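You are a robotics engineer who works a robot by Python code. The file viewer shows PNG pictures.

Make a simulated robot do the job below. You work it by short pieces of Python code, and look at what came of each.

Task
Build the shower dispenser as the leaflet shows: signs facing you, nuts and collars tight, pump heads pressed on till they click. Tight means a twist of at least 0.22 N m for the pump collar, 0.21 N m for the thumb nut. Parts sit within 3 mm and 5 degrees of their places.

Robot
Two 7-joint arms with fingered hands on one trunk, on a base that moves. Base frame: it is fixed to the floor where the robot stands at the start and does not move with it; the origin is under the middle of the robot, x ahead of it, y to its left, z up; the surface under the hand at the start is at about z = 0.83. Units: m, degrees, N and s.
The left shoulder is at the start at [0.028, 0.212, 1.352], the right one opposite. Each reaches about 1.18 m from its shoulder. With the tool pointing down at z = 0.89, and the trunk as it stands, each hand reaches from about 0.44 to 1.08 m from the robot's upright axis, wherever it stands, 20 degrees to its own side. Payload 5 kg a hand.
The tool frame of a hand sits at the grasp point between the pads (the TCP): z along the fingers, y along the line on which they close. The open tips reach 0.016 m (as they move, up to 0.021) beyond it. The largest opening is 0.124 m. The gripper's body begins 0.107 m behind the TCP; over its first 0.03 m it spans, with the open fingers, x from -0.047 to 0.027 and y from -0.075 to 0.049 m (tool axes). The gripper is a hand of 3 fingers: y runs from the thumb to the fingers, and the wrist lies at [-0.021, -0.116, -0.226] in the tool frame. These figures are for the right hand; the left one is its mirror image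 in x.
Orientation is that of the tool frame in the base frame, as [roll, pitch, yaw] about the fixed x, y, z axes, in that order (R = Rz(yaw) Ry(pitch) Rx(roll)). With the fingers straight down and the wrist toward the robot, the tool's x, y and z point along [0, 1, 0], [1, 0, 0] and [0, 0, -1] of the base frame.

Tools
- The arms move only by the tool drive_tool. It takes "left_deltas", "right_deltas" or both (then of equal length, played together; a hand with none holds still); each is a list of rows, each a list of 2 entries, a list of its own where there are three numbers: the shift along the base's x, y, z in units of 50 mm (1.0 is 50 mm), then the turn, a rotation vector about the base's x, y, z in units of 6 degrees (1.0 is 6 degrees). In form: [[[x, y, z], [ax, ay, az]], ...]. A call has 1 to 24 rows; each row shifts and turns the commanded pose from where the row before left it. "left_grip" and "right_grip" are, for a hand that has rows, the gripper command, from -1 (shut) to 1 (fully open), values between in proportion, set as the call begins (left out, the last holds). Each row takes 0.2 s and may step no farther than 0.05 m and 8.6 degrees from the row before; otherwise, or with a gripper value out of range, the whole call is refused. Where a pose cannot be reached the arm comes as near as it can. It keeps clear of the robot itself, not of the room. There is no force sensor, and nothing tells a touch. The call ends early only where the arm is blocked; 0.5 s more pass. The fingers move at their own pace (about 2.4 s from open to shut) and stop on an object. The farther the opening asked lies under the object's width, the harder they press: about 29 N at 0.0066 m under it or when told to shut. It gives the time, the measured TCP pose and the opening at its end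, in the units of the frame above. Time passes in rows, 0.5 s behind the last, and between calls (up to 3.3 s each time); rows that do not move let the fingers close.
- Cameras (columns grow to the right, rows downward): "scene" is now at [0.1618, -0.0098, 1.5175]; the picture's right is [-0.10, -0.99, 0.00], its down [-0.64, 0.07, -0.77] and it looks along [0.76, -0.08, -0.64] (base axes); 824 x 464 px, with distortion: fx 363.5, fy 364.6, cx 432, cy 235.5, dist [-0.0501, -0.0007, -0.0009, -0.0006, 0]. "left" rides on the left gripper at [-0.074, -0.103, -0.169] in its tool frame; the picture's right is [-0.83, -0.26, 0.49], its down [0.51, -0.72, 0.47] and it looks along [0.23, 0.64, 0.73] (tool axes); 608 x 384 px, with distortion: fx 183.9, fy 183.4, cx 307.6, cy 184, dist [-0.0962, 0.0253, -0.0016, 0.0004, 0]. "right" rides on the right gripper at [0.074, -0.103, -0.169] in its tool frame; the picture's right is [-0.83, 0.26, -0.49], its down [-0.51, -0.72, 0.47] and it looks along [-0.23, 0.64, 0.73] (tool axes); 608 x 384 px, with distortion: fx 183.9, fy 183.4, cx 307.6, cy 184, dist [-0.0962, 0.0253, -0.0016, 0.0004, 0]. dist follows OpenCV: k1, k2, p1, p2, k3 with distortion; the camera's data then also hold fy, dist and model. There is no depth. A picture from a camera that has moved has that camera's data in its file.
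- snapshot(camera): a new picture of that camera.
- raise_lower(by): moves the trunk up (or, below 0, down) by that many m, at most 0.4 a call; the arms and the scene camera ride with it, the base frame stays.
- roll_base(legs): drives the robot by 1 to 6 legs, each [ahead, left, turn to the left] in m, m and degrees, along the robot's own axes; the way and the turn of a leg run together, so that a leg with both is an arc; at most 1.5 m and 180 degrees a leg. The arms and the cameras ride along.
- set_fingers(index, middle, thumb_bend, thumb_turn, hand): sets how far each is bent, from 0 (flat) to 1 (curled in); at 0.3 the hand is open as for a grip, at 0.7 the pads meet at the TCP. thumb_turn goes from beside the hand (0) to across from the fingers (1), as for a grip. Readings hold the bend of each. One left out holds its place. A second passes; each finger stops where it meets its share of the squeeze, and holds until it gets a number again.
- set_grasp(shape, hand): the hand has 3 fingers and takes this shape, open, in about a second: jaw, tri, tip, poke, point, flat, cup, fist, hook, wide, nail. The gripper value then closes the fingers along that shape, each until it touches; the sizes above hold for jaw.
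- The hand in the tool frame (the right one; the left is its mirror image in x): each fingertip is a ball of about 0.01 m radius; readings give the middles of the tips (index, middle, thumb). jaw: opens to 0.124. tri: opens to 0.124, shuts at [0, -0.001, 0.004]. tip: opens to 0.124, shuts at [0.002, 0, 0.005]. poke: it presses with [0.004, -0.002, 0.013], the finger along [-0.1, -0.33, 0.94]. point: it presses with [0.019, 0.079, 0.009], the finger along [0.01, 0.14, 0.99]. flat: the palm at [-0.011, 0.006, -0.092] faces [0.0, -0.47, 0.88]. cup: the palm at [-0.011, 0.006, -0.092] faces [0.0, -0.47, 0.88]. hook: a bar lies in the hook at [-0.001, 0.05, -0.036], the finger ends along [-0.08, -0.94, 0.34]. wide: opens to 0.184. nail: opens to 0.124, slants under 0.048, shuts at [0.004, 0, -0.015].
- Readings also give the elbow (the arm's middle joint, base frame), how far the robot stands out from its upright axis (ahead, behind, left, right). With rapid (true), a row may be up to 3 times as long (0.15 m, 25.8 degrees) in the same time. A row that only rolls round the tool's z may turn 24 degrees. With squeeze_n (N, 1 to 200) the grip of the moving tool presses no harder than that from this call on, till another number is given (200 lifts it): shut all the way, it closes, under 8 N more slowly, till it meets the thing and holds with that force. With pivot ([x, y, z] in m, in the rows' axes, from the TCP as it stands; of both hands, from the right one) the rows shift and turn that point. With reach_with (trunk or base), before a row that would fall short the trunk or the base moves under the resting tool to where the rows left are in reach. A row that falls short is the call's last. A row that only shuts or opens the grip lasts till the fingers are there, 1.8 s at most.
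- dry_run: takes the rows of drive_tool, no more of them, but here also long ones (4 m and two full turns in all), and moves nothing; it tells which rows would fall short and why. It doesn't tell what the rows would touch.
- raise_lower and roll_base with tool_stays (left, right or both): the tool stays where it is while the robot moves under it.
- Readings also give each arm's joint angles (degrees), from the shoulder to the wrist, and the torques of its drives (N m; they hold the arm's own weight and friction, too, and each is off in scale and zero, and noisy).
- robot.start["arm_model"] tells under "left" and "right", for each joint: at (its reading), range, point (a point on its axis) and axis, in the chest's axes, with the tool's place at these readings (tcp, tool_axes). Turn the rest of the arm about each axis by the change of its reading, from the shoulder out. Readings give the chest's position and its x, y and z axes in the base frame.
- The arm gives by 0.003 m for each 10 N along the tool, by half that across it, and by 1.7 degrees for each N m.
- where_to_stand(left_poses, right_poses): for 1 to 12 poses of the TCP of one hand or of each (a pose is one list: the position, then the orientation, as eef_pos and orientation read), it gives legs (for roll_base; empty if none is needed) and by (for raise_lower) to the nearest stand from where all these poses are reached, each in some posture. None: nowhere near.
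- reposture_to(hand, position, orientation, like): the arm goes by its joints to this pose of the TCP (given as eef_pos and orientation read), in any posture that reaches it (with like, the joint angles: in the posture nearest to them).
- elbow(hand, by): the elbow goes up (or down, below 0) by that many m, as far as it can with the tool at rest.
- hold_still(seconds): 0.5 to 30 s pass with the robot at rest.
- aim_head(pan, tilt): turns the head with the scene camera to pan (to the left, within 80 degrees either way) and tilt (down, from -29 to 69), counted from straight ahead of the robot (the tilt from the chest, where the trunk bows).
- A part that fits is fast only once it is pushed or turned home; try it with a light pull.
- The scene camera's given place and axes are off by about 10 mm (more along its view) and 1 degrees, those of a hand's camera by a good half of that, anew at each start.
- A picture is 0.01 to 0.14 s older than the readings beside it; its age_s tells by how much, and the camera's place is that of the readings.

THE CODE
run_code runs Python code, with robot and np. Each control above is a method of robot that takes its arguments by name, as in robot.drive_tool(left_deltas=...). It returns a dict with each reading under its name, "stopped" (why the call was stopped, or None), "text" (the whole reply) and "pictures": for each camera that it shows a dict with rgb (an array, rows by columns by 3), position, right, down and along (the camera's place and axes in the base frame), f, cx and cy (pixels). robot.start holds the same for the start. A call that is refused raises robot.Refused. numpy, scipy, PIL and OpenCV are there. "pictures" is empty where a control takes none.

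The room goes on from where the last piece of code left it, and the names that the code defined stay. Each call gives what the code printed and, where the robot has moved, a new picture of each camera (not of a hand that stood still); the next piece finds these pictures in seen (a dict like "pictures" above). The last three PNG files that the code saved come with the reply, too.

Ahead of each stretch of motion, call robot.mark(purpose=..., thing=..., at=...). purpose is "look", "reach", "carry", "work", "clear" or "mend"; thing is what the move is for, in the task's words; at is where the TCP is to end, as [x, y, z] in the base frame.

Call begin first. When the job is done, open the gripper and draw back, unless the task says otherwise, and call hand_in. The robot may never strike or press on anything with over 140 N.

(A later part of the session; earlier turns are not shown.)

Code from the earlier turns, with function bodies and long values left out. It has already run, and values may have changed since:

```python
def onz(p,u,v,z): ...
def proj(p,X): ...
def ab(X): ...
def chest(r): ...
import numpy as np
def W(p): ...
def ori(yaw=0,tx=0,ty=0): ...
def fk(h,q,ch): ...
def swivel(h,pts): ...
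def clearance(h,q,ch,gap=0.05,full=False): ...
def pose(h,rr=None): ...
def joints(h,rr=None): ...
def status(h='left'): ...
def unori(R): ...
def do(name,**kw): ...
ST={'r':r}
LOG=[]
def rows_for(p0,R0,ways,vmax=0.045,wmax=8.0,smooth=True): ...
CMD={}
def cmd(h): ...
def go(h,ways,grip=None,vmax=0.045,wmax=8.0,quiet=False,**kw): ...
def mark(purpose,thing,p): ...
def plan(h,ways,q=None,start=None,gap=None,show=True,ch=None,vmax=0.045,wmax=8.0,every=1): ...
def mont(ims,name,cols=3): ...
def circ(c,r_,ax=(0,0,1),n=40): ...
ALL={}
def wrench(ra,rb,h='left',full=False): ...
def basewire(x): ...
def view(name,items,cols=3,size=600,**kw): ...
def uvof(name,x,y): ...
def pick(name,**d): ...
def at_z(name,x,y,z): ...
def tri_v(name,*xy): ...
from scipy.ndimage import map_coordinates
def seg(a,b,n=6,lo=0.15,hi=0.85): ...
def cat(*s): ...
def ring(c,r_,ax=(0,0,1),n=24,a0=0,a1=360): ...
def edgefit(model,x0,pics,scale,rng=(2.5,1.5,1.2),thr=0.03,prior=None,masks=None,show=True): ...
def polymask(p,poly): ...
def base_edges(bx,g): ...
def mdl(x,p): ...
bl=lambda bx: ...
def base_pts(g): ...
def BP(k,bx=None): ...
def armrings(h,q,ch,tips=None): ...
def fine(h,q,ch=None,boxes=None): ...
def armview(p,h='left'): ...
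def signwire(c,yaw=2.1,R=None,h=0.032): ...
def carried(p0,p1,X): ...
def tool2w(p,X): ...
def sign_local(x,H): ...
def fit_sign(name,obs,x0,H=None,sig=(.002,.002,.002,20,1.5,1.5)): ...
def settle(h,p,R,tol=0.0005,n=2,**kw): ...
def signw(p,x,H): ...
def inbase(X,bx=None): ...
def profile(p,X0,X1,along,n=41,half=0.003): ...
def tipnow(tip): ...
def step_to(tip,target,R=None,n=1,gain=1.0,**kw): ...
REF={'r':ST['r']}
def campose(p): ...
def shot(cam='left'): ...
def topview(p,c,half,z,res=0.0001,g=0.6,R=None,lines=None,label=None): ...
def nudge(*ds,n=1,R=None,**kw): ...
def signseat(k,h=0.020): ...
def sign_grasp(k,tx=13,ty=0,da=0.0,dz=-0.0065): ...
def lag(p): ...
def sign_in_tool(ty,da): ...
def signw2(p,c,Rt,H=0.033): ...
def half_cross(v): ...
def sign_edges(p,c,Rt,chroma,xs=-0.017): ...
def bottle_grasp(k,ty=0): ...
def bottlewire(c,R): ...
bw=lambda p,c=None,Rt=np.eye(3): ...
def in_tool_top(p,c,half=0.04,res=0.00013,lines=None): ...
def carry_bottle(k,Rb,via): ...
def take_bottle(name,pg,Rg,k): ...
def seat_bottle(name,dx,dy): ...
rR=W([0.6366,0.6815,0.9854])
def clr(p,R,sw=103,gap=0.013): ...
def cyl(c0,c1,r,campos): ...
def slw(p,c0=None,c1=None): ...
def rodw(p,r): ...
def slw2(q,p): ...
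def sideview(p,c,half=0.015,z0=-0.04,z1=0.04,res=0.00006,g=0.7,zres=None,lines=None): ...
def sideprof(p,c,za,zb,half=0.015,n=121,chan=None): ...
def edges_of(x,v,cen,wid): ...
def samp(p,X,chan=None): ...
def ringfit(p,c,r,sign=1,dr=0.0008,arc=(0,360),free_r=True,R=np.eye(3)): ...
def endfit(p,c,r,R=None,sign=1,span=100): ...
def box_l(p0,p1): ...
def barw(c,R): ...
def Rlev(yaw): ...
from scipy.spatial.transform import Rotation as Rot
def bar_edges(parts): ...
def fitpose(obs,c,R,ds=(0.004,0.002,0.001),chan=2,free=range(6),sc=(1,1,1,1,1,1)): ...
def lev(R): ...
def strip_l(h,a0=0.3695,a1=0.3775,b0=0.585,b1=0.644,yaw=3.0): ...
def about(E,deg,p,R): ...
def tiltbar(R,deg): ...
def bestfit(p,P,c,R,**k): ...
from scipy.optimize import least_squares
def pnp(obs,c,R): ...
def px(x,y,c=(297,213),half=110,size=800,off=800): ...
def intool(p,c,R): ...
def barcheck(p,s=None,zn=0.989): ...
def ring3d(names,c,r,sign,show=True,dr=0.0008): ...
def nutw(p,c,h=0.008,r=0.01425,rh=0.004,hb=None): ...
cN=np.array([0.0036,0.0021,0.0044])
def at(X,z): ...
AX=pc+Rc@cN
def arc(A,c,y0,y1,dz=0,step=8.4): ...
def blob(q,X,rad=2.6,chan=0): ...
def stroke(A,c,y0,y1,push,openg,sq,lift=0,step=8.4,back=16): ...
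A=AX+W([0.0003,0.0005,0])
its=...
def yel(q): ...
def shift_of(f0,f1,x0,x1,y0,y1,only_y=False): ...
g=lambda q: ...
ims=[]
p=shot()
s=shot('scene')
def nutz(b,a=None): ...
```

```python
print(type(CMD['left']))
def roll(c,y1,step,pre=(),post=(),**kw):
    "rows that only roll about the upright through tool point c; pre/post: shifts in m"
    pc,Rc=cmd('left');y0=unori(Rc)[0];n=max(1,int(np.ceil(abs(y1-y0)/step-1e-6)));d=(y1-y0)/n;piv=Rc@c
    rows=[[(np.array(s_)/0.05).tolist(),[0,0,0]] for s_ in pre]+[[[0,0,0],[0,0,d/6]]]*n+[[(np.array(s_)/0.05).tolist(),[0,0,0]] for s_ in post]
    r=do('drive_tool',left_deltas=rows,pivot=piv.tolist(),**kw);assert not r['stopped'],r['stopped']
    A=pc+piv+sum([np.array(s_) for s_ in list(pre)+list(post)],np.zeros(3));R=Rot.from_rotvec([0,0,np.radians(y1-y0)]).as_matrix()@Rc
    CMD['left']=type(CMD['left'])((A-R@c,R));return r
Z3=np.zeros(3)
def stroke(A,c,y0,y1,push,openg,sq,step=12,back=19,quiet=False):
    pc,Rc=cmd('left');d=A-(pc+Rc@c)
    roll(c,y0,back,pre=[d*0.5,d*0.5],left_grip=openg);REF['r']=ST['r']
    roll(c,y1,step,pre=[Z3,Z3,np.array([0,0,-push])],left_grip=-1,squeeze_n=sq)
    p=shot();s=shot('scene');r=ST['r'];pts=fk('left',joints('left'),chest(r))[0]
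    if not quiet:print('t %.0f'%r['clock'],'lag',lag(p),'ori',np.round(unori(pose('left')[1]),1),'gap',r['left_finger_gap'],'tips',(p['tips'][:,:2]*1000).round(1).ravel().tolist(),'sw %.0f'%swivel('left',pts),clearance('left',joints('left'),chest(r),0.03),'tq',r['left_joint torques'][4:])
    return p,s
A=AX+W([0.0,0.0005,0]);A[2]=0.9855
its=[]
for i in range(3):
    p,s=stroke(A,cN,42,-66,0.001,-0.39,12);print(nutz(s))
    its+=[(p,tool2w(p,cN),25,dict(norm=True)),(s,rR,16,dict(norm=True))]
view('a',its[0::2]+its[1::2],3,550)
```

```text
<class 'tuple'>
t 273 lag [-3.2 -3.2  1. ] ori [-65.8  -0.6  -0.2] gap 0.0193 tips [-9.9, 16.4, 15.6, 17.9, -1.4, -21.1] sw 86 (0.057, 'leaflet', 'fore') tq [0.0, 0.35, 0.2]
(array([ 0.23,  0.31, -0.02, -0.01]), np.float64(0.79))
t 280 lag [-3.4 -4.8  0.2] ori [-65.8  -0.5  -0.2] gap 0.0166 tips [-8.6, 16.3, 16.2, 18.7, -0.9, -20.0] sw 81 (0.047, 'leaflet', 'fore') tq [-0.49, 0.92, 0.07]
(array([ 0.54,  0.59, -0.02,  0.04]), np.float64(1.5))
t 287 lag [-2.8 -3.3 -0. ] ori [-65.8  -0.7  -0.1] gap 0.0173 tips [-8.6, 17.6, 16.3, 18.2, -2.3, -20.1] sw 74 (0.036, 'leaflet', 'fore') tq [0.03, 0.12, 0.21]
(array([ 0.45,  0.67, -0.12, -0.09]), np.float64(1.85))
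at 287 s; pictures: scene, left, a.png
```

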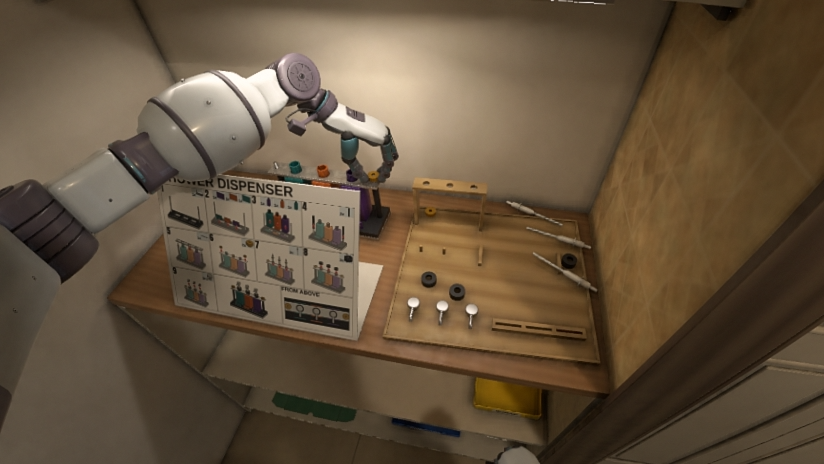

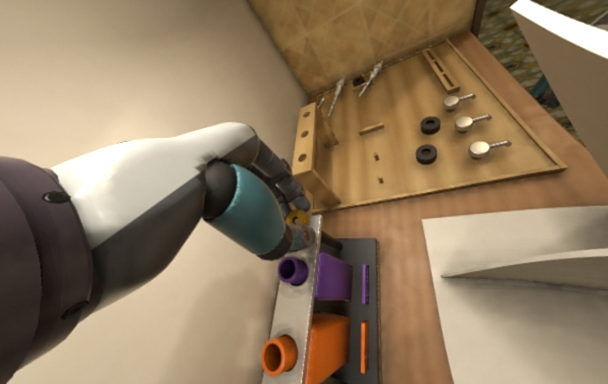

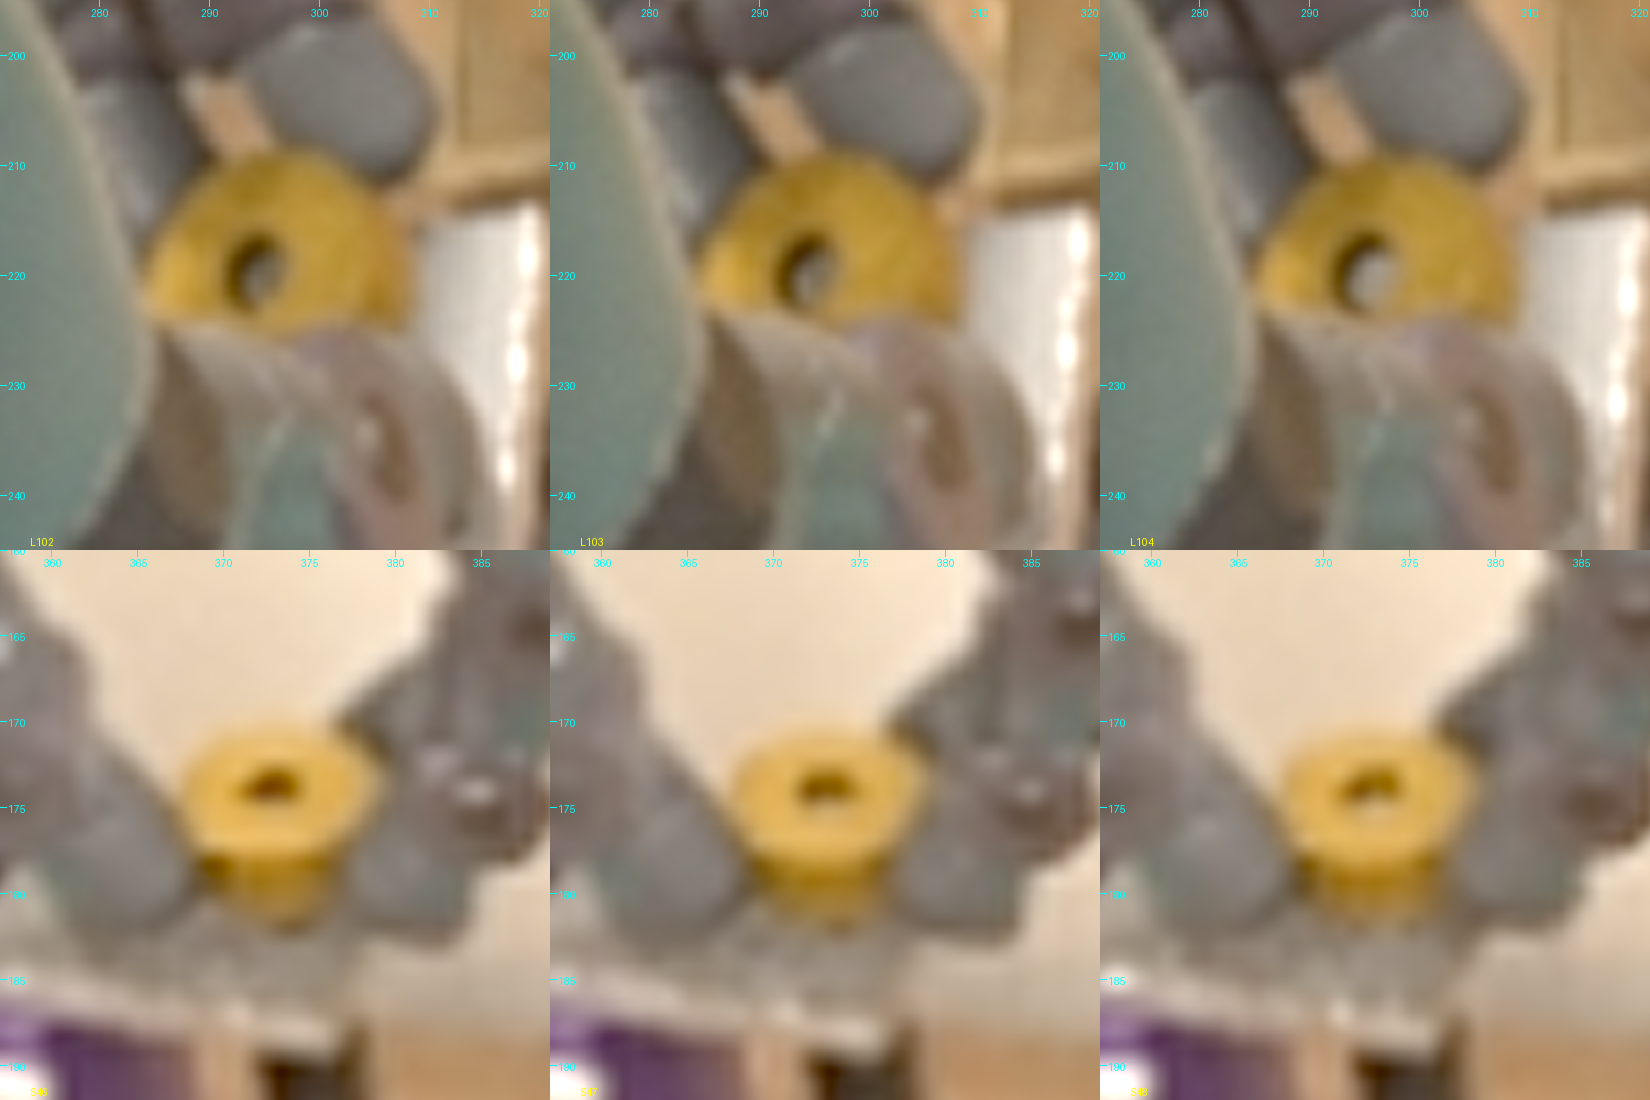

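```python
print(type(LOG[-1]),len(LOG))
for e in LOG[-16:]:
    r=e if isinstance(e,dict) else [x for x in e if isinstance(x,dict) and 'clock' in x][0]
    q=joints('left',r);pts,_,t,R=fk('left',q,chest(r));print(r['clock'],np.round(unori(R))[0],q.round(0),'sw %.1f'%swivel('left',pts),ab(pts[3]).round(3))
q=joints('left');pc,Rc=cmd('left');Ac=pc+Rc@cN
for y1 in (-66,):
    q1=plan('left',arc(Ac,cN,-66,42,0,19),wmax=20,every=1)
    R=ori(42,0,0);q2=plan('left',arc(Ac,cN,42,y1,0,12),q=q1,start=(Ac-R@cN,R),wmax=20,every=1)
```

```text
<class 'tuple'> 156
241.6 40.0 [ 104.   41. -106.   96.   50.  -78.  102.] sw 101.7 [0.887 0.292 1.343]
242.3 40.0 [ 104.   41. -107.   96.   51.  -78.  102.] sw 102.3 [0.888 0.293 1.345]
245.1 -60.0 [  99.   48. -100.   82.  114.  -46.  -42.] sw 98.4 [0.932 0.248 1.318]
248.2 40.0 [ 102.   42. -103.   96.   49.  -80.  101.] sw 99.4 [0.888 0.29  1.329]
251.9 -60.0 [ 98.  48. -98.  81. 113. -47. -42.] sw 97.0 [0.93  0.247 1.311]
255.2 40.0 [ 98.  42. -99.  96.  47. -81.  99.] sw 96.2 [0.891 0.286 1.312]
259.3 -60.0 [ 95.  49. -94.  82. 110. -48. -41.] sw 94.7 [0.932 0.242 1.302]
262.4 40.0 [ 95.  42. -95.  96.  45. -83.  97.] sw 92.9 [0.893 0.281 1.293]
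266.2 -60.0 [ 93.  49. -91.  81. 108. -50. -41.] sw 92.4 [0.931 0.241 1.289]
266.9 -60.0 [ 93.  49. -91.  81. 108. -50. -41.] sw 92.3 [0.931 0.243 1.29 ]
269.1 42.0 [ 89.  42. -86.  96.  42. -88.  95.] sw 86.1 [0.889 0.278 1.257]
273.0 -66.0 [ 87.  48. -81.  79. 107. -56. -47.] sw 86.0 [0.925 0.243 1.262]
276.3 42.0 [ 82.  41. -76.  96.  37. -91.  91.] sw 79.1 [0.885 0.27  1.219]
279.9 -66.0 [ 83.  47. -74.  79. 102. -60. -46.] sw 80.9 [0.921 0.238 1.237]
283.1 43.0 [ 74.  39. -65.  96.  31. -95.  85.] sw 69.9 [0.871 0.259 1.171]
286.8 -66.0 [ 77.  45. -64.  79.  97. -64. -46.] sw 73.9 [0.912 0.235 1.207]
0 [0.635 0.681 0.989] elb [0.93 0.22 1.21] sw 76 lim j6 58 (0.042, 'leaflet', 'fore') self 0.32
1 [0.634 0.681 0.989] elb [0.94 0.21 1.22] sw 78 lim j4 52 (0.047, 'leaflet', 'fore') self 0.33
2 [0.633 0.682 0.989] elb [0.93 0.21 1.21] sw 78 lim j4 48 (0.048, 'leaflet', 'fore') self 0.33
3 [0.632 0.683 0.989] elb [0.92 0.22 1.2 ] sw 76 lim j6 45 (0.046, 'leaflet', 'fore') self 0.32
4 [0.632 0.684 0.989] elb [0.9  0.24 1.19] sw 74 lim j6 33 (0.04, 'leaflet', 'fore') self 0.31
5 [0.632 0.685 0.989] elb [0.87 0.26 1.18] sw 72 lim j6 21 (0.031, 'leaflet', 'fore') self 0.30
rows 6 worst (0.031, 'leaflet', 'fore') joint margin 21 q end [ 76.  39. -67.  95.  32. -94.  86.]
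0 [0.632 0.685 0.989] elb [0.89 0.25 1.19] sw 73 lim j6 29 (0.038, 'leaflet', 'fore') self 0.31
1 [0.632 0.684 0.989] elb [0.91 0.23 1.19] sw 75 lim j6 37 (0.043, 'leaflet', 'fore') self 0.31
2 [0.632 0.683 0.989] elb [0.92 0.22 1.2 ] sw 76 lim j6 45 (0.046, 'leaflet', 'fore') self 0.32
3 [0.633 0.682 0.989] elb [0.93 0.21 1.21] sw 77 lim j4 47 (0.048, 'leaflet', 'fore') self 0.32
4 [0.633 0.681 0.989] elb [0.94 0.21 1.21] sw 78 lim j4 49 (0.049, 'leaflet', 'fore') self 0.33
5 [0.634 0.681 0.989] elb [0.94 0.21 1.22] sw 79 lim j4 52 (0.048, 'leaflet', 'fore') self 0.33
6 [0.635 0.681 0.989] elb [0.93 0.22 1.22] sw 78 lim j4 56 (0.045, 'leaflet', 'fore') self 0.33
7 [0.636 0.68  0.989] elb [0.92 0.23 1.22] sw 77 lim j6 57 (0.041, 'leaflet', 'fore') self 0.32
8 [0.637 0.68  0.989] elb [0.91 0.24 1.21] sw 75 lim j6 51 (0.038, 'leaflet', 'fore') self 0.32
rows 9 worst (0.038, 'leaflet', 'fore') joint margin 29 q end [ 79.  45. -66.  78.  98. -64. -46.]
at 287 s; pictures: none, as the robot has not moved
```

```python
def shift_of(f0,f1,x0,x1,y0,y1,only_y=False,g0=0.01):
    yy,xx=np.mgrid[y0:y1:0.5,x0:x1:0.5];a=map_coordinates(f0,[yy,xx],order=3)
    def f(d):
        b=map_coordinates(f1,[yy+d[1],xx+d[0]*(not only_y)],order=3);return ((b-b.mean())/b.std()-(a-a.mean())/a.std()).ravel()
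    return least_squares(f,[0.01,g0]).x
def nutz(b,g0=0):
    a=ALL['S41'];sl=np.s_[150:230,330:410];ref=shift_of(g(a)[sl],g(b)[sl],40,52,37,45)
    e1=shift_of(yel(a)[sl],yel(b)[sl],39,45,17,22.5,True,g0*0.35+0.01)[1];e2=shift_of(g(a)[sl],g(b)[sl],40.5,46,25.5,29.5,True,g0*0.35+0.01)[1]
    return np.round([e1,e2,*ref],2),round(float(((e1+e2)/2-ref[1])/0.35),2)
def stroke(A,c,y0,y1,push,openg,sq,step=12,back=18,elb=(1.275,1.345),pics=True):
    pc,Rc=cmd('left');d=A-(pc+Rc@c)
    r=roll(c,y0,back,pre=[d*0.5,d*0.5],left_grip=openg)
    ez=r['left_elbow'][2]
    if ez<elb[0]: r=do('elbow',hand='left',by=round(elb[1]-ez,3));print('   elbow',ez,'->',r['left_elbow'][2],r['stopped'],(ab(pose('left')[0]-cmd('left')[0])*1000).round(1))
    REF['r']=ST['r']
    r=roll(c,y1,step,pre=[Z3,Z3,np.array([0,0,-push])],left_grip=-1,squeeze_n=sq)
    p=shot() if pics else None;s=shot('scene');pts=fk('left',joints('left'),chest(r))[0];T=np.array(r['left_fingertips'])*1000
    cl=clearance('left',joints('left'),chest(r),0.03)
    print('t %.0f'%r['clock'],'dz %.1f'%((pose('left')[0]-cmd('left')[0])[2]*1000),'yaw %.1f'%unori(pose('left')[1])[0],'gap',r['left_finger_gap'],'tips x',T[:,0].round(1),'y',T[:,1].round(1),'sw %.0f'%swivel('left',pts),cl,'tq',r['left_joint torques'][4:]);assert cl[0]>0.015
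    return p,s
zn=1.85;its=[]
for i in range(8):
    A[2]=max(0.9785,0.9886-(zn+0.5)/1000-0.0015)
    p,s=stroke(A,cN,42,-66,0.001,-0.39,12,pics=i%3==1);e,z2=nutz(s,zn+0.4);print('     nut sunk',z2,e)
    if i%3==1: its+=[(p,tool2w(p,cN),25,dict(norm=True)),(s,rR,16,dict(norm=True))]
    stall=z2-zn<0.12;zn=z2
    if stall and i>0 and prev: break
    prev=stall
view('a',its[0::2]+its[1::2],len(its)//2,550)
```

```text
elbow 1.1514 -> 1.3423 None [ 1.8 -1.  -0.3]
t 296 dz -0.5 yaw -65.7 gap 0.0182 tips x [-8.5 14.1 -1.6] y [ 15.5  17.8 -21.4] sw 96 (0.049, 'upshelf', 'fore') tq [-0.36, 0.69, 0.22]
     nut sunk 2.52 [ 0.74  0.87 -0.14 -0.08]
t 304 dz -0.1 yaw -65.9 gap 0.0186 tips x [-8.9 15.  -1.6] y [ 17.   16.6 -21.1] sw 90 (0.059, 'upshelf', 'fore') tq [0.0, -0.25, 0.05]
     nut sunk 2.56 [ 0.95  1.03 -0.04  0.09]
   elbow 1.2467 -> 1.3495 None [ 0.9 -3.5 -0.1]
t 313 dz 1.1 yaw -65.9 gap 0.0205 tips x [-9.  15.6 -0.9] y [ 18.5  19.5 -19.6] sw 96 (0.05, 'upshelf', 'fore') tq [0.45, -0.44, 0.64]
     nut sunk 2.64 [ 0.95  1.07 -0.06  0.09]
at 313 s; pictures: scene, left, a.png
```

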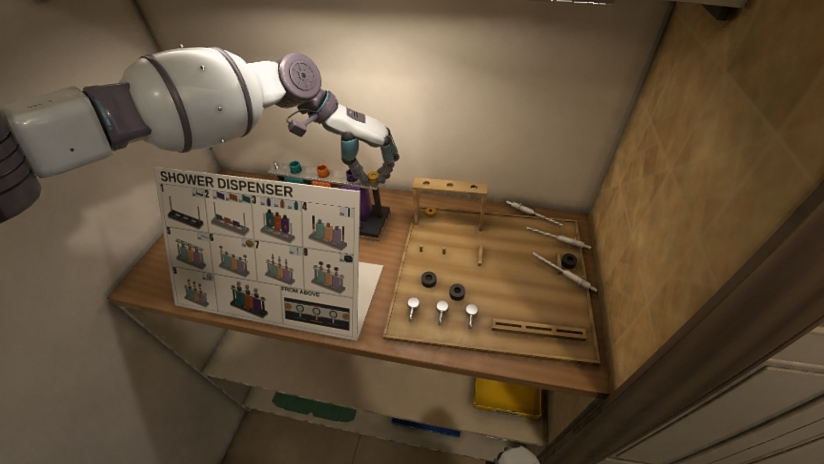

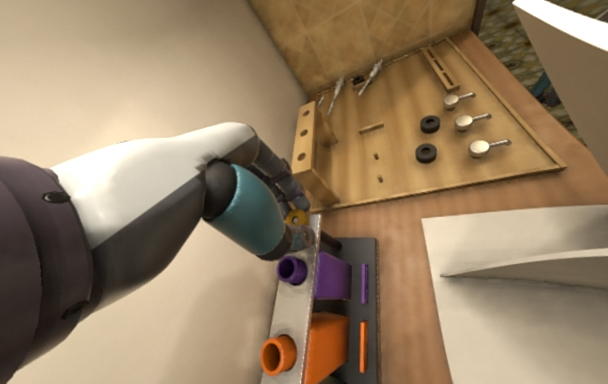

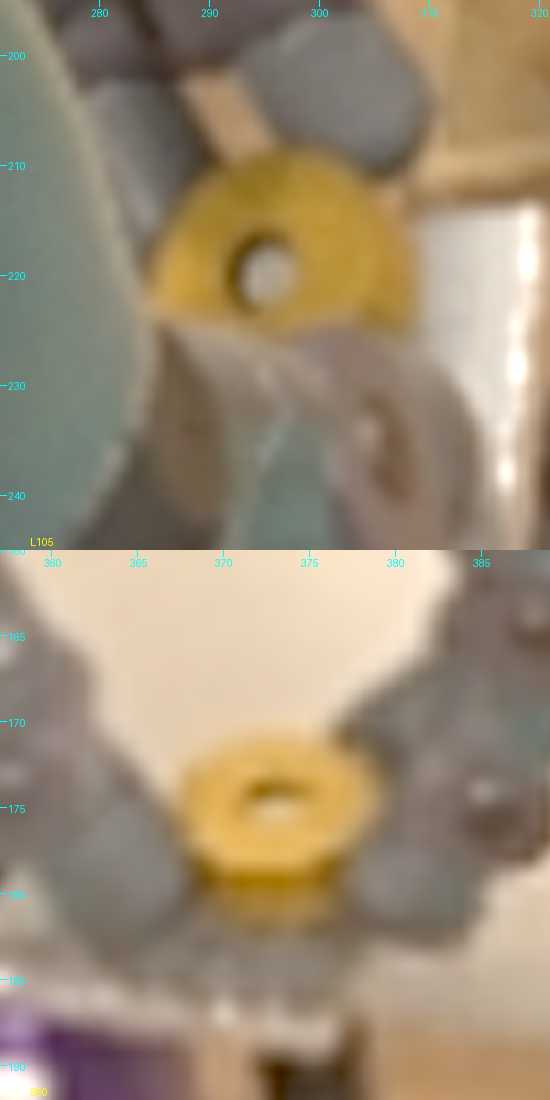

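```python
r0=ST['r'];pA=shot()
nudge((0,0,0),grip=-0.39)
print(r0['left_joint torques'],ST['r']['left_joint torques']);print(wrench(ST['r'],r0,full=True),unori(pose('left')[1]))
p=shot();s=shot('scene');print(nutz(s,2.7))
pts,axs,t,R=fk('left',joints('left'),chest(ST['r']));print('axis z parts',np.array(axs)[:,2].round(2))
view('a',[(pA,tool2w(pA,cN),30,dict(norm=True)),(p,tool2w(p,cN),30,dict(norm=True)),(s,rR,16,dict(norm=True))],3,600)
mont([sideview(q,rR,z0=-0.05,z1=0.02,half=0.025,res=0.00011,zres=0.00011) for q in (ALL['S36'],s,p)],'b.png',3)
```

```text
t 314.3 off cmd mm [0.5 2.  0.4] F [-5.3  0.9  3.5] gap 0.0397 tq [1.14, 0.79, 0.21, 0.43]
[41.27, 2.69, 19.99, -0.02, 0.45, -0.44, 0.64] [42.5, -0.87, 20.89, 1.14, 0.79, 0.21, 0.43]
(array([ 3.8, -3.3,  0.1]), array([-0.18, -0.13,  0.37])) [-65.8007  -0.4     -0.1   ]
(array([ 0.89,  1.09, -0.03,  0.02]), 2.77)
axis z parts [-0.    0.99  0.08 -0.98  0.21  0.46  0.8 ]
at 314 s; pictures: scene, left, a.png, b.png
```

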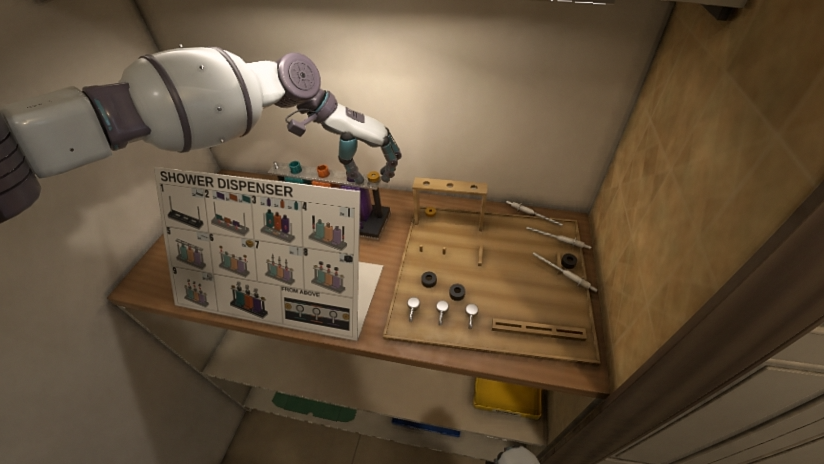

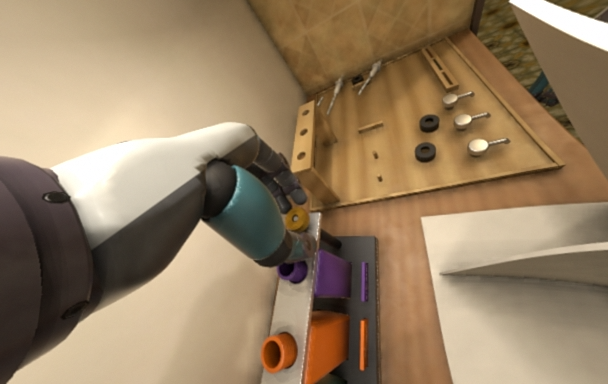

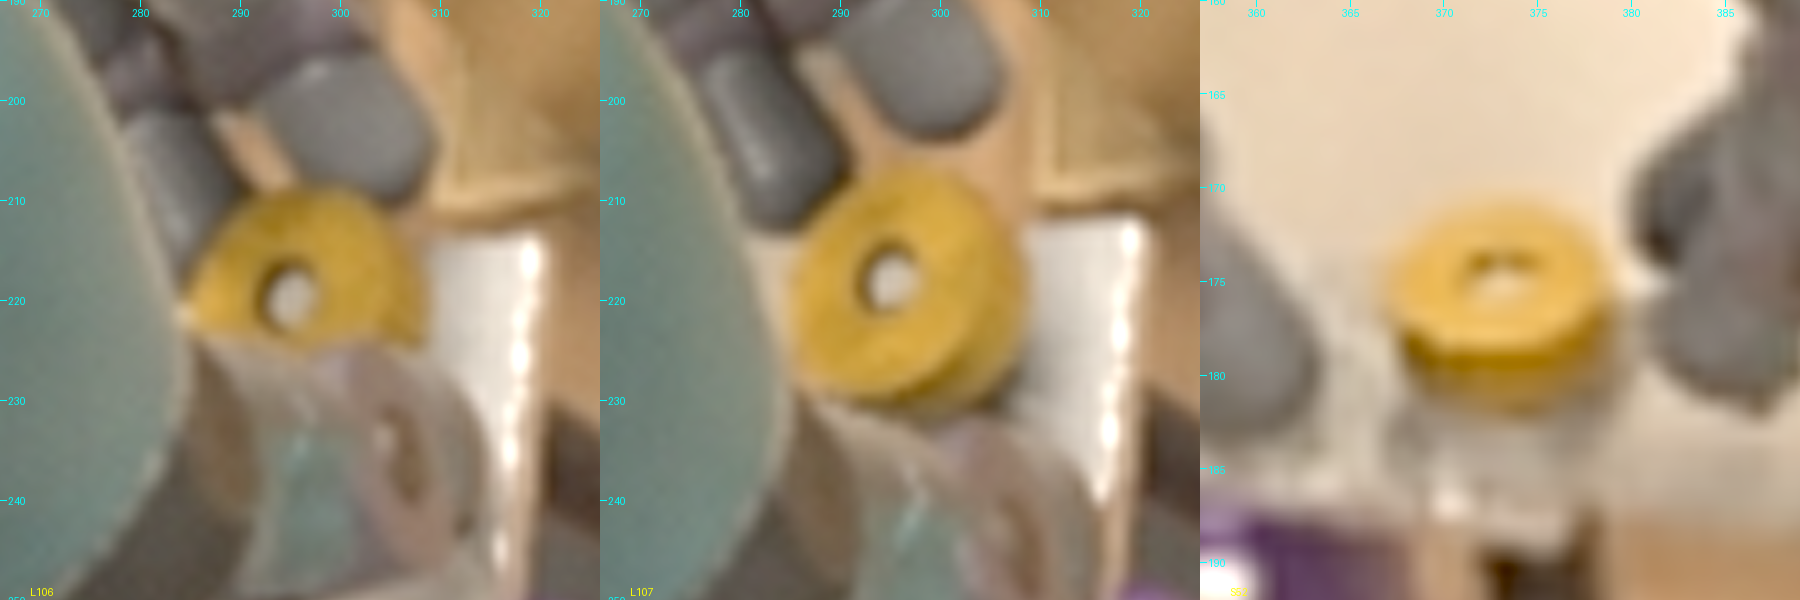

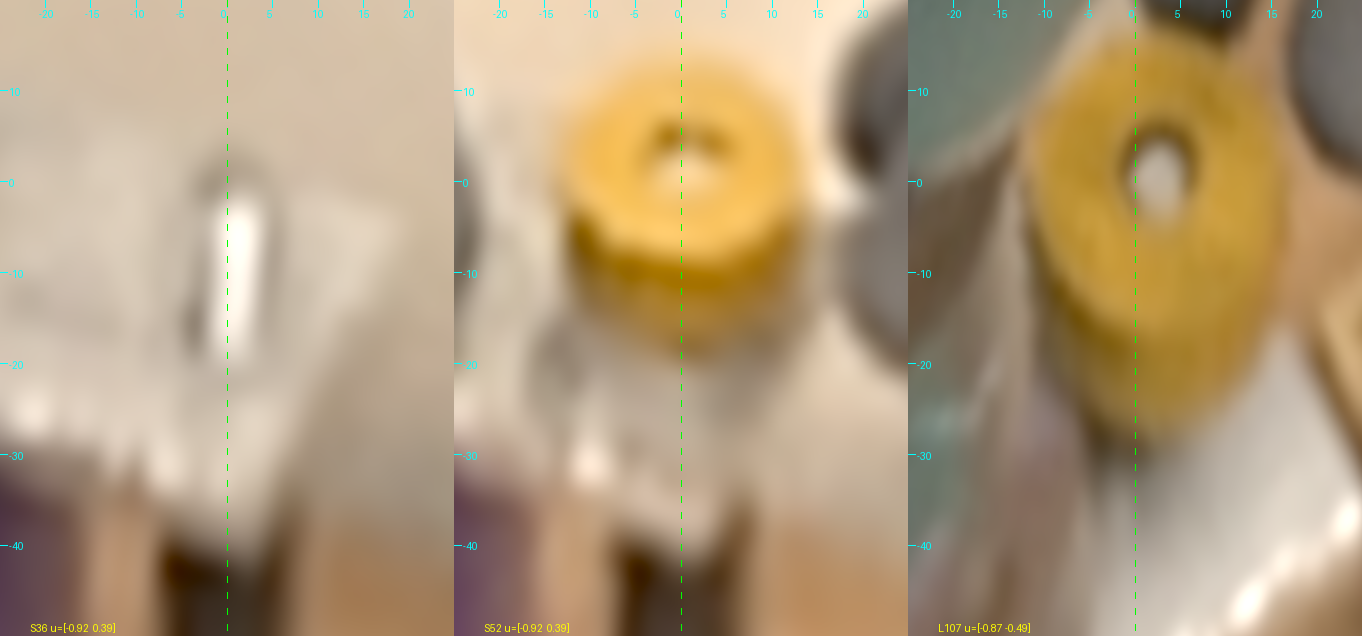

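```python
roll(cN,-10,14)
r=do('set_fingers',index=0.46,middle=0.08,thumb_bend=0.2,hand='left');print(r['left_fingertips'],r['left_bend'],r['left_elbow'])
p=shot();s=shot('scene');print(lag(p));status('left')
T=tool2w(p,p['tips']);print(ab(T).round(4))
Nt=at(rR,0.9865);c,r_,sc=ringfit(p,Nt,0.01425,sign=0,dr=0.001);print(ab(c),r_,sc)
view('a',[(p,tool2w(p,[0,0.02,0]),60,dict(norm=True,lines=[circ(t,0.01,t-p['position']) for t in T]+[circ(c,0.01425)])),(s,rR+[0,0,0.03],40,dict(norm=True,lines=[circ(t,0.01,t-s['position']) for t in T]))],2,800)
```

```text
[[-0.008, 0.0465, 0.0051], [0.016, 0.0544, 0.0075], [0.0068, -0.066, 0.0026]] [0.46, 0.4, 0.35, 1.0] [0.9168, 0.326, 1.3323]
[ 0.6 -1.5 -0.8]
t 317.0 stop None | left tcp [0.6335 0.6799 0.9861] ori [-9.7  0.1 -0. ] gap 0.0992 sw 100 q [ 101.6   50.3 -104.3   96.7   59.2  -46.    48.3] tq [38.9, -1.61, 21.19, 1.09, -0.7, 0.52, 0.38] (0.047, 'back', 'tip')
[[ 0.618   0.6403  0.6515]
 [ 0.7249  0.7367  0.6165]
 [ 0.8841 -0.1514  0.9841]]
[0.6392 0.6795 0.9865] 0.016128742559437925 0.31462034008734274
at 317 s; pictures: scene, left, a.png
```

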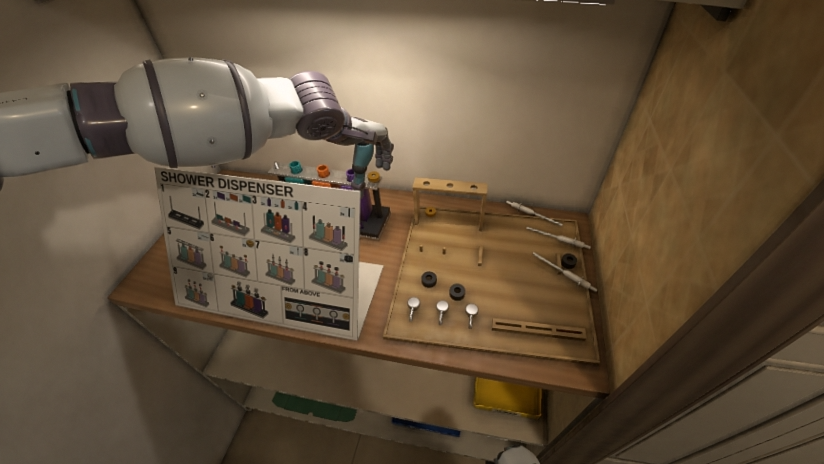

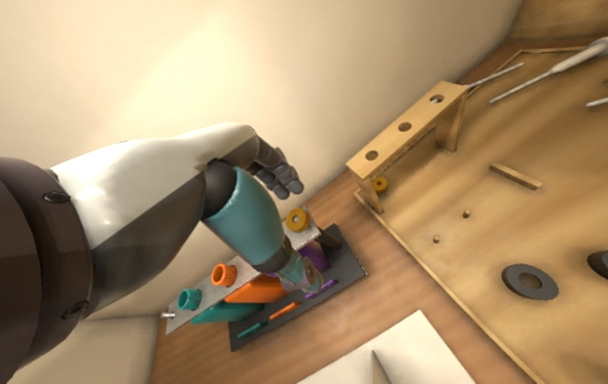

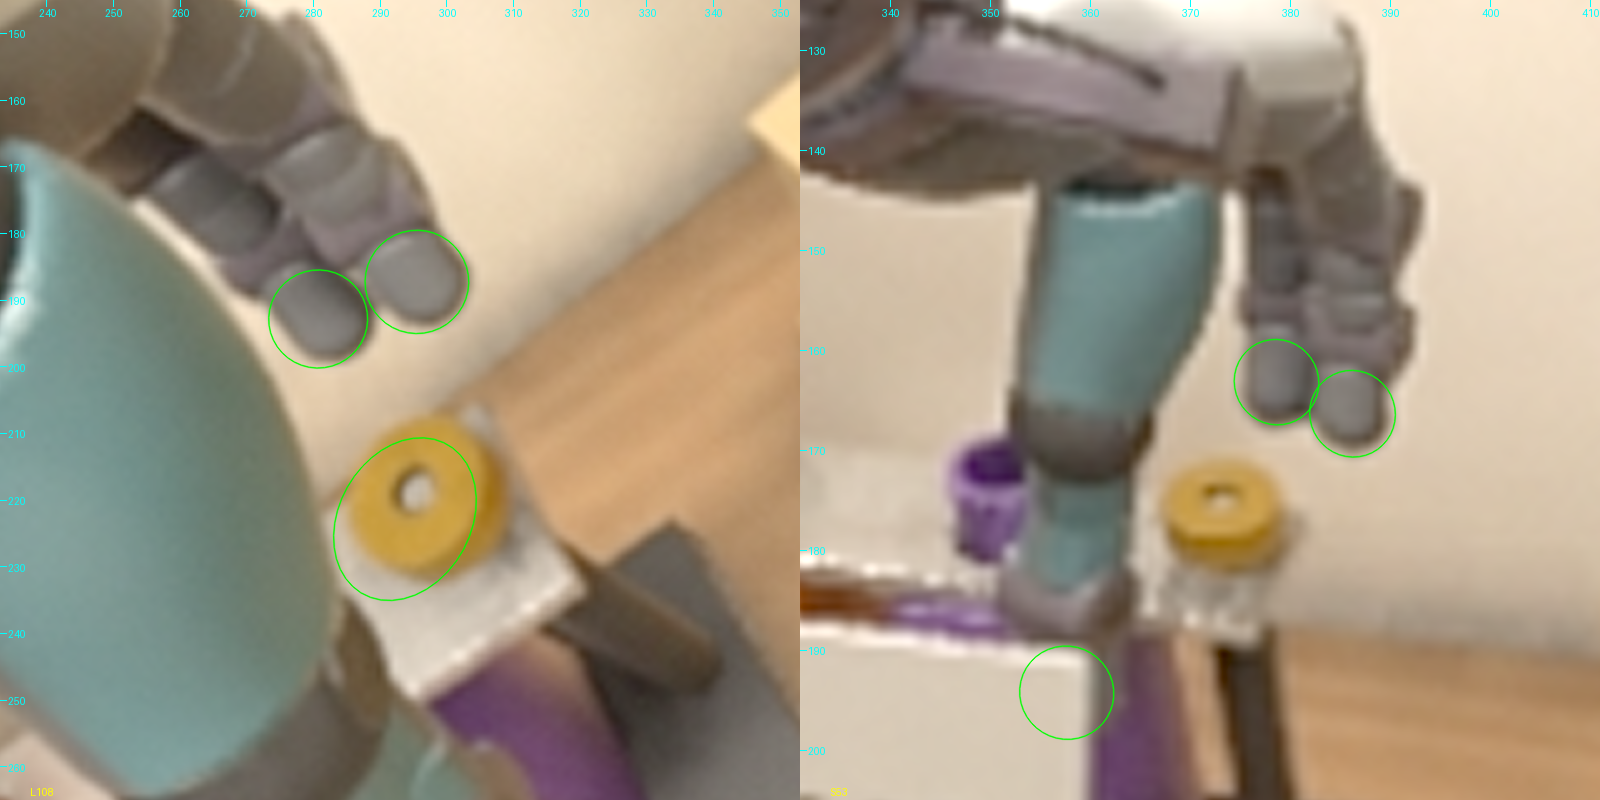

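```python
r=do('hold_still',seconds=0.5);print(r['left_fingertips'],r['left_bend'])
p=shot();s=shot('scene');T=tool2w(p,p['tips']);print([ab(t).round(4) for t in T])
view('a',[(p,tool2w(p,[0,0.03,0]),60,dict(norm=True,lines=[circ(t,0.01,t-p['position']) for t in T])),(s,rR+[0,0,0.03],40,dict(norm=True,lines=[circ(t,0.01,t-s['position']) for t in T]))],2,800)
```

```text
[[-0.008, 0.0465, 0.0051], [0.0149, 0.0682, 0.0071], [0.0088, -0.0763, 0.0004]] [0.46, 0.32, 0.3, 1.0]
[array([0.618 , 0.7249, 0.9815]), array([0.6369, 0.7501, 0.9795]), array([0.6552, 0.6067, 0.9863])]
at 318 s; pictures: scene, left, a.png
```

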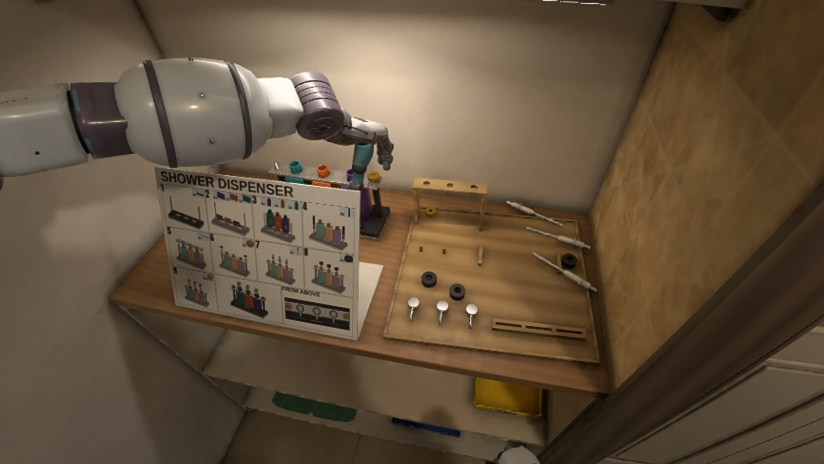

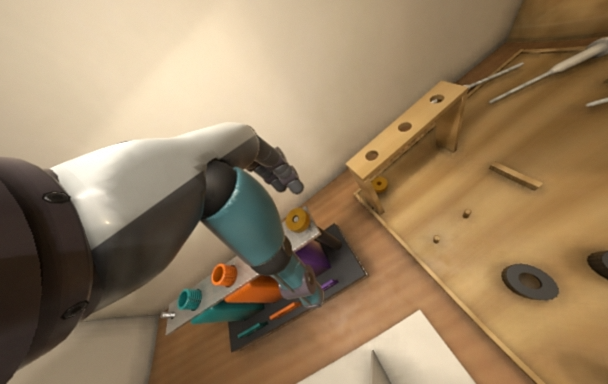

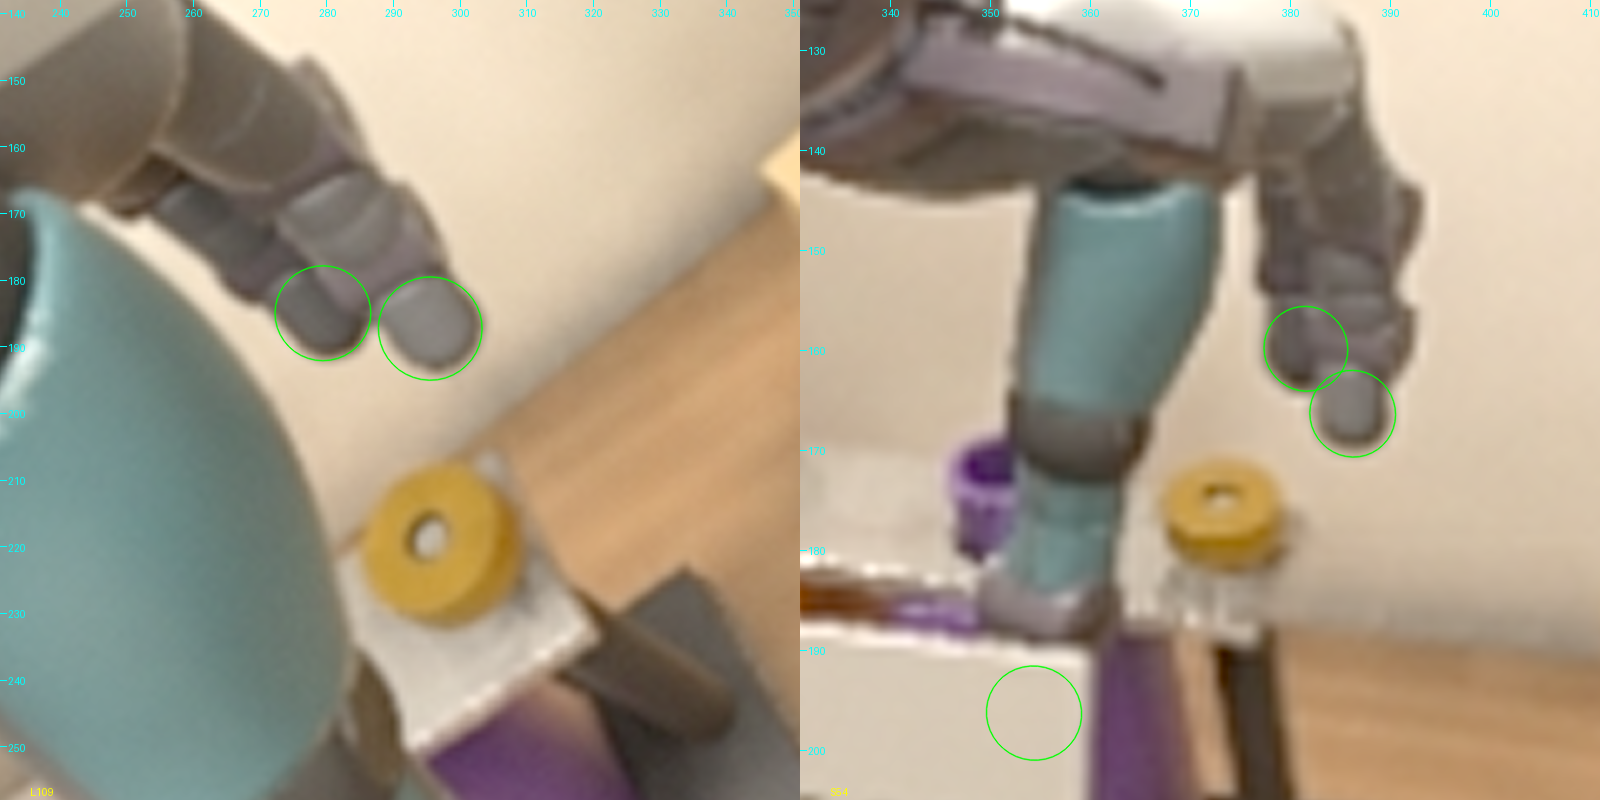

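```python
Nw=onz(p,295.3,218.5,0.9865);print(ab(Nw),ab(Nw)-lag(p)/1000)
IT=np.array([-0.008,0.0465,0.0051])
def orbit_rows(C,Rad,a0,a1,z0,z1,R,n):
    "the index tip goes round C clockwise from above; angle 0 is behind it"
    w=[]
    for k in range(1,n+1):
        t=np.radians(a0+(a1-a0)*k/n);X=C+W([-np.sin(t),np.cos(t),0])*Rad;X[2]=z0+(z1-z0)*k/n;w.append((X-R@IT,R,1))
    return w
Rc=cmd('left')[1];C=W([0.6363,0.6845,0]);RAD=0.0222
w=orbit_rows(C,0.032,0,15,0.9835,0.9835,Rc,1)+orbit_rows(C,0.0245,0,25,0.984,0.984,Rc,1)+orbit_rows(C,RAD,25,430,0.9845,0.9825,Rc,18)
w[0]=(w[0][0],w[0][1],3)
q=plan('left',w,gap=0.1,show=False);print(len(rows_for(*cmd('left'),w)[0]))
mark('work','thumb nut',w[-1][0]);REF['r']=ST['r']
go('left',w);print(wrench(REF['r'],ST['r']),ST['r']['left_fingertips'],ST['r']['left_bend'])
p=shot();s=shot('scene');T=tool2w(p,p['tips']);print(lag(p),nutz(s,4.5))
view('a',[(p,rR,45,dict(norm=True,lines=[circ(t,0.01,t-p['position']) for t in T])),(s,rR,20,dict(norm=True))],2,800)
```

```text
[0.6351 0.6822 0.9865] [0.6345 0.6837 0.9873]
rows 22 worst (0.034, 'leaflet', 'hand') joint margin 38 q end [ 102.   53. -105.  102.   56.  -47.   51.]
22
t 322.5 stop None | left tcp [0.6314 0.6458 0.9889] ori [-9.7 -0.  -0.1] gap 0.1145 sw 100 q [ 101.4   53.3 -104.2  102.6   55.9  -47.8   51.7] tq [37.51, -1.6, 21.24, 1.06, -0.74, 0.31, 0.4] (0.05, 'leaflet', 'cam')
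   err mm [-0.  -1.9  1.3] deg [-0.02  0.1   0.3 ]
[ 0.1  0.5 -1.2] [[-0.0094, 0.0474, 0.0062], [0.0155, 0.1184, -0.0117], [0.0082, -0.0814, -0.0021]] [0.46, 0.08, 0.22, 1.0]
[-1.1 -2.3  0.4] (array([ 1.32,  1.21,  0.21, -0.03]), 3.71)
at 322 s; pictures: scene, left, a.png
```

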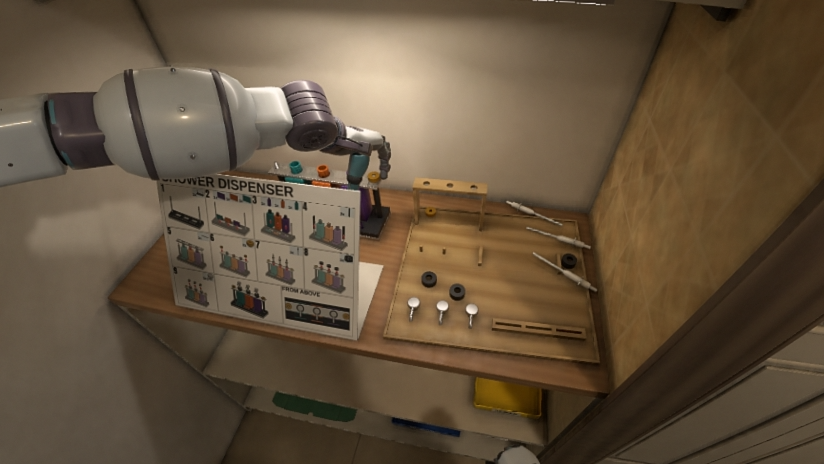

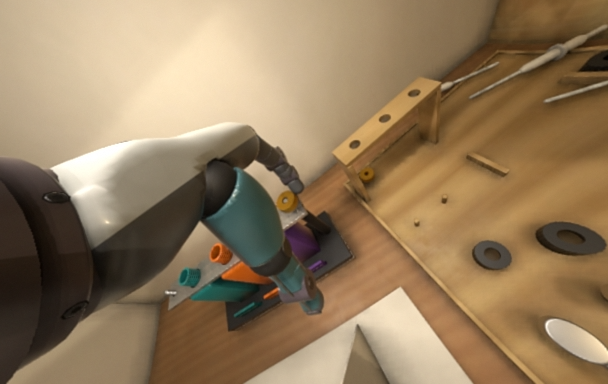

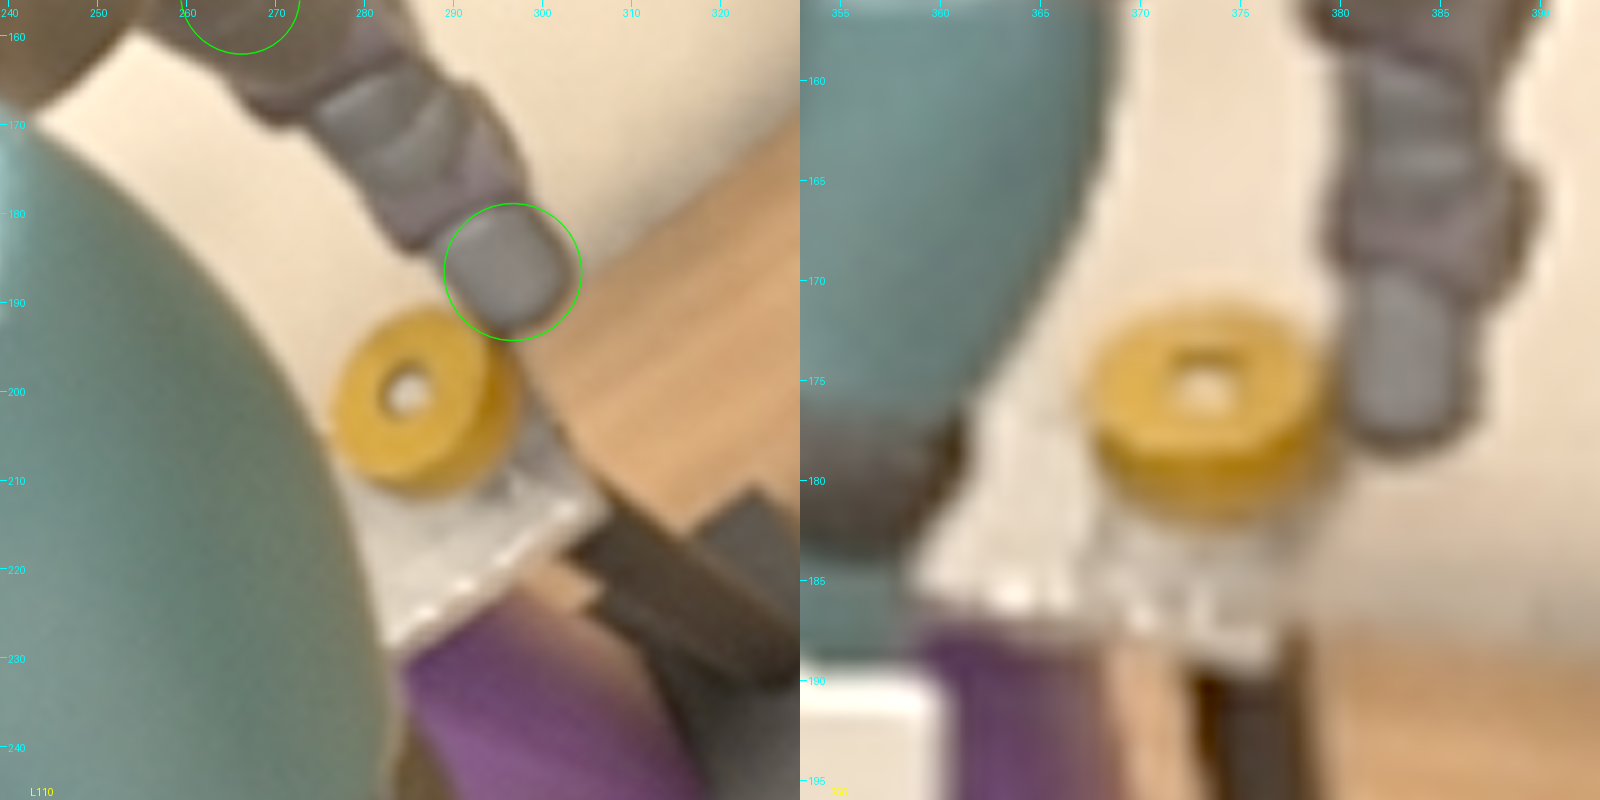

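```python
Nw=onz(p,284.7,200.5,0.9857);print(ab(Nw),'cmd frame',ab(Nw)-lag(p)/1000,'tip-nut',ab(tool2w(p,IT)-Nw)*1000)
def orbit_rows(C,Rad,a0,a1,z0,z1,R,n):
    w=[];ra,rb=Rad if isinstance(Rad,tuple) else (Rad,Rad)
    for k in range(1,n+1):
        t=np.radians(a0+(a1-a0)*k/n);X=C+W([-np.sin(t)*ra,np.cos(t)*rb,0]);X[2]=z0+(z1-z0)*k/n;w.append((X-R@IT,R,1))
    return w
C=W([0.6360,0.6845,0]);RAD=(0.0203,0.0210)
REF['r']=ST['r']
go('left',orbit_rows(C,RAD,70,430,0.9825,0.9805,Rc,16));print(wrench(REF['r'],ST['r']),ST['r']['left_fingertips'][0])
p=shot();s=shot('scene');T=tool2w(p,p['tips']);print(lag(p),nutz(s,5.5))
view('a',[(p,rR,45,dict(norm=True,lines=[circ(t,0.01,t-p['position']) for t in T])),(s,rR,20,dict(norm=True))],2,800)
```

```text
[0.6346 0.681  0.9857] cmd frame [0.6357 0.6833 0.9853] tip-nut [-20.0021   8.8619  -2.7862]
t 326.1 stop None | left tcp [0.6319 0.6465 0.9871] ori [-9.8 -0.1 -0.1] gap 0.1119 sw 100 q [ 101.9   53.4 -104.5  102.8   55.7  -47.6   51.9] tq [35.47, -0.01, 19.14, 1.52, -0.21, -0.19, 0.22] (0.047, 'leaflet', 'cam')
   err mm [-1.  -0.7  1.5] deg [-0.12  0.08  0.2 ]
[ 0.8 -3.  -1.5] [-0.0053, 0.0481, 0.0047]
[-1.9 -0.6  0.2] (array([ 1.2 ,  1.19, -0.21, -0.08]), 3.65)
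at 326 s; pictures: scene, left, a.png
```

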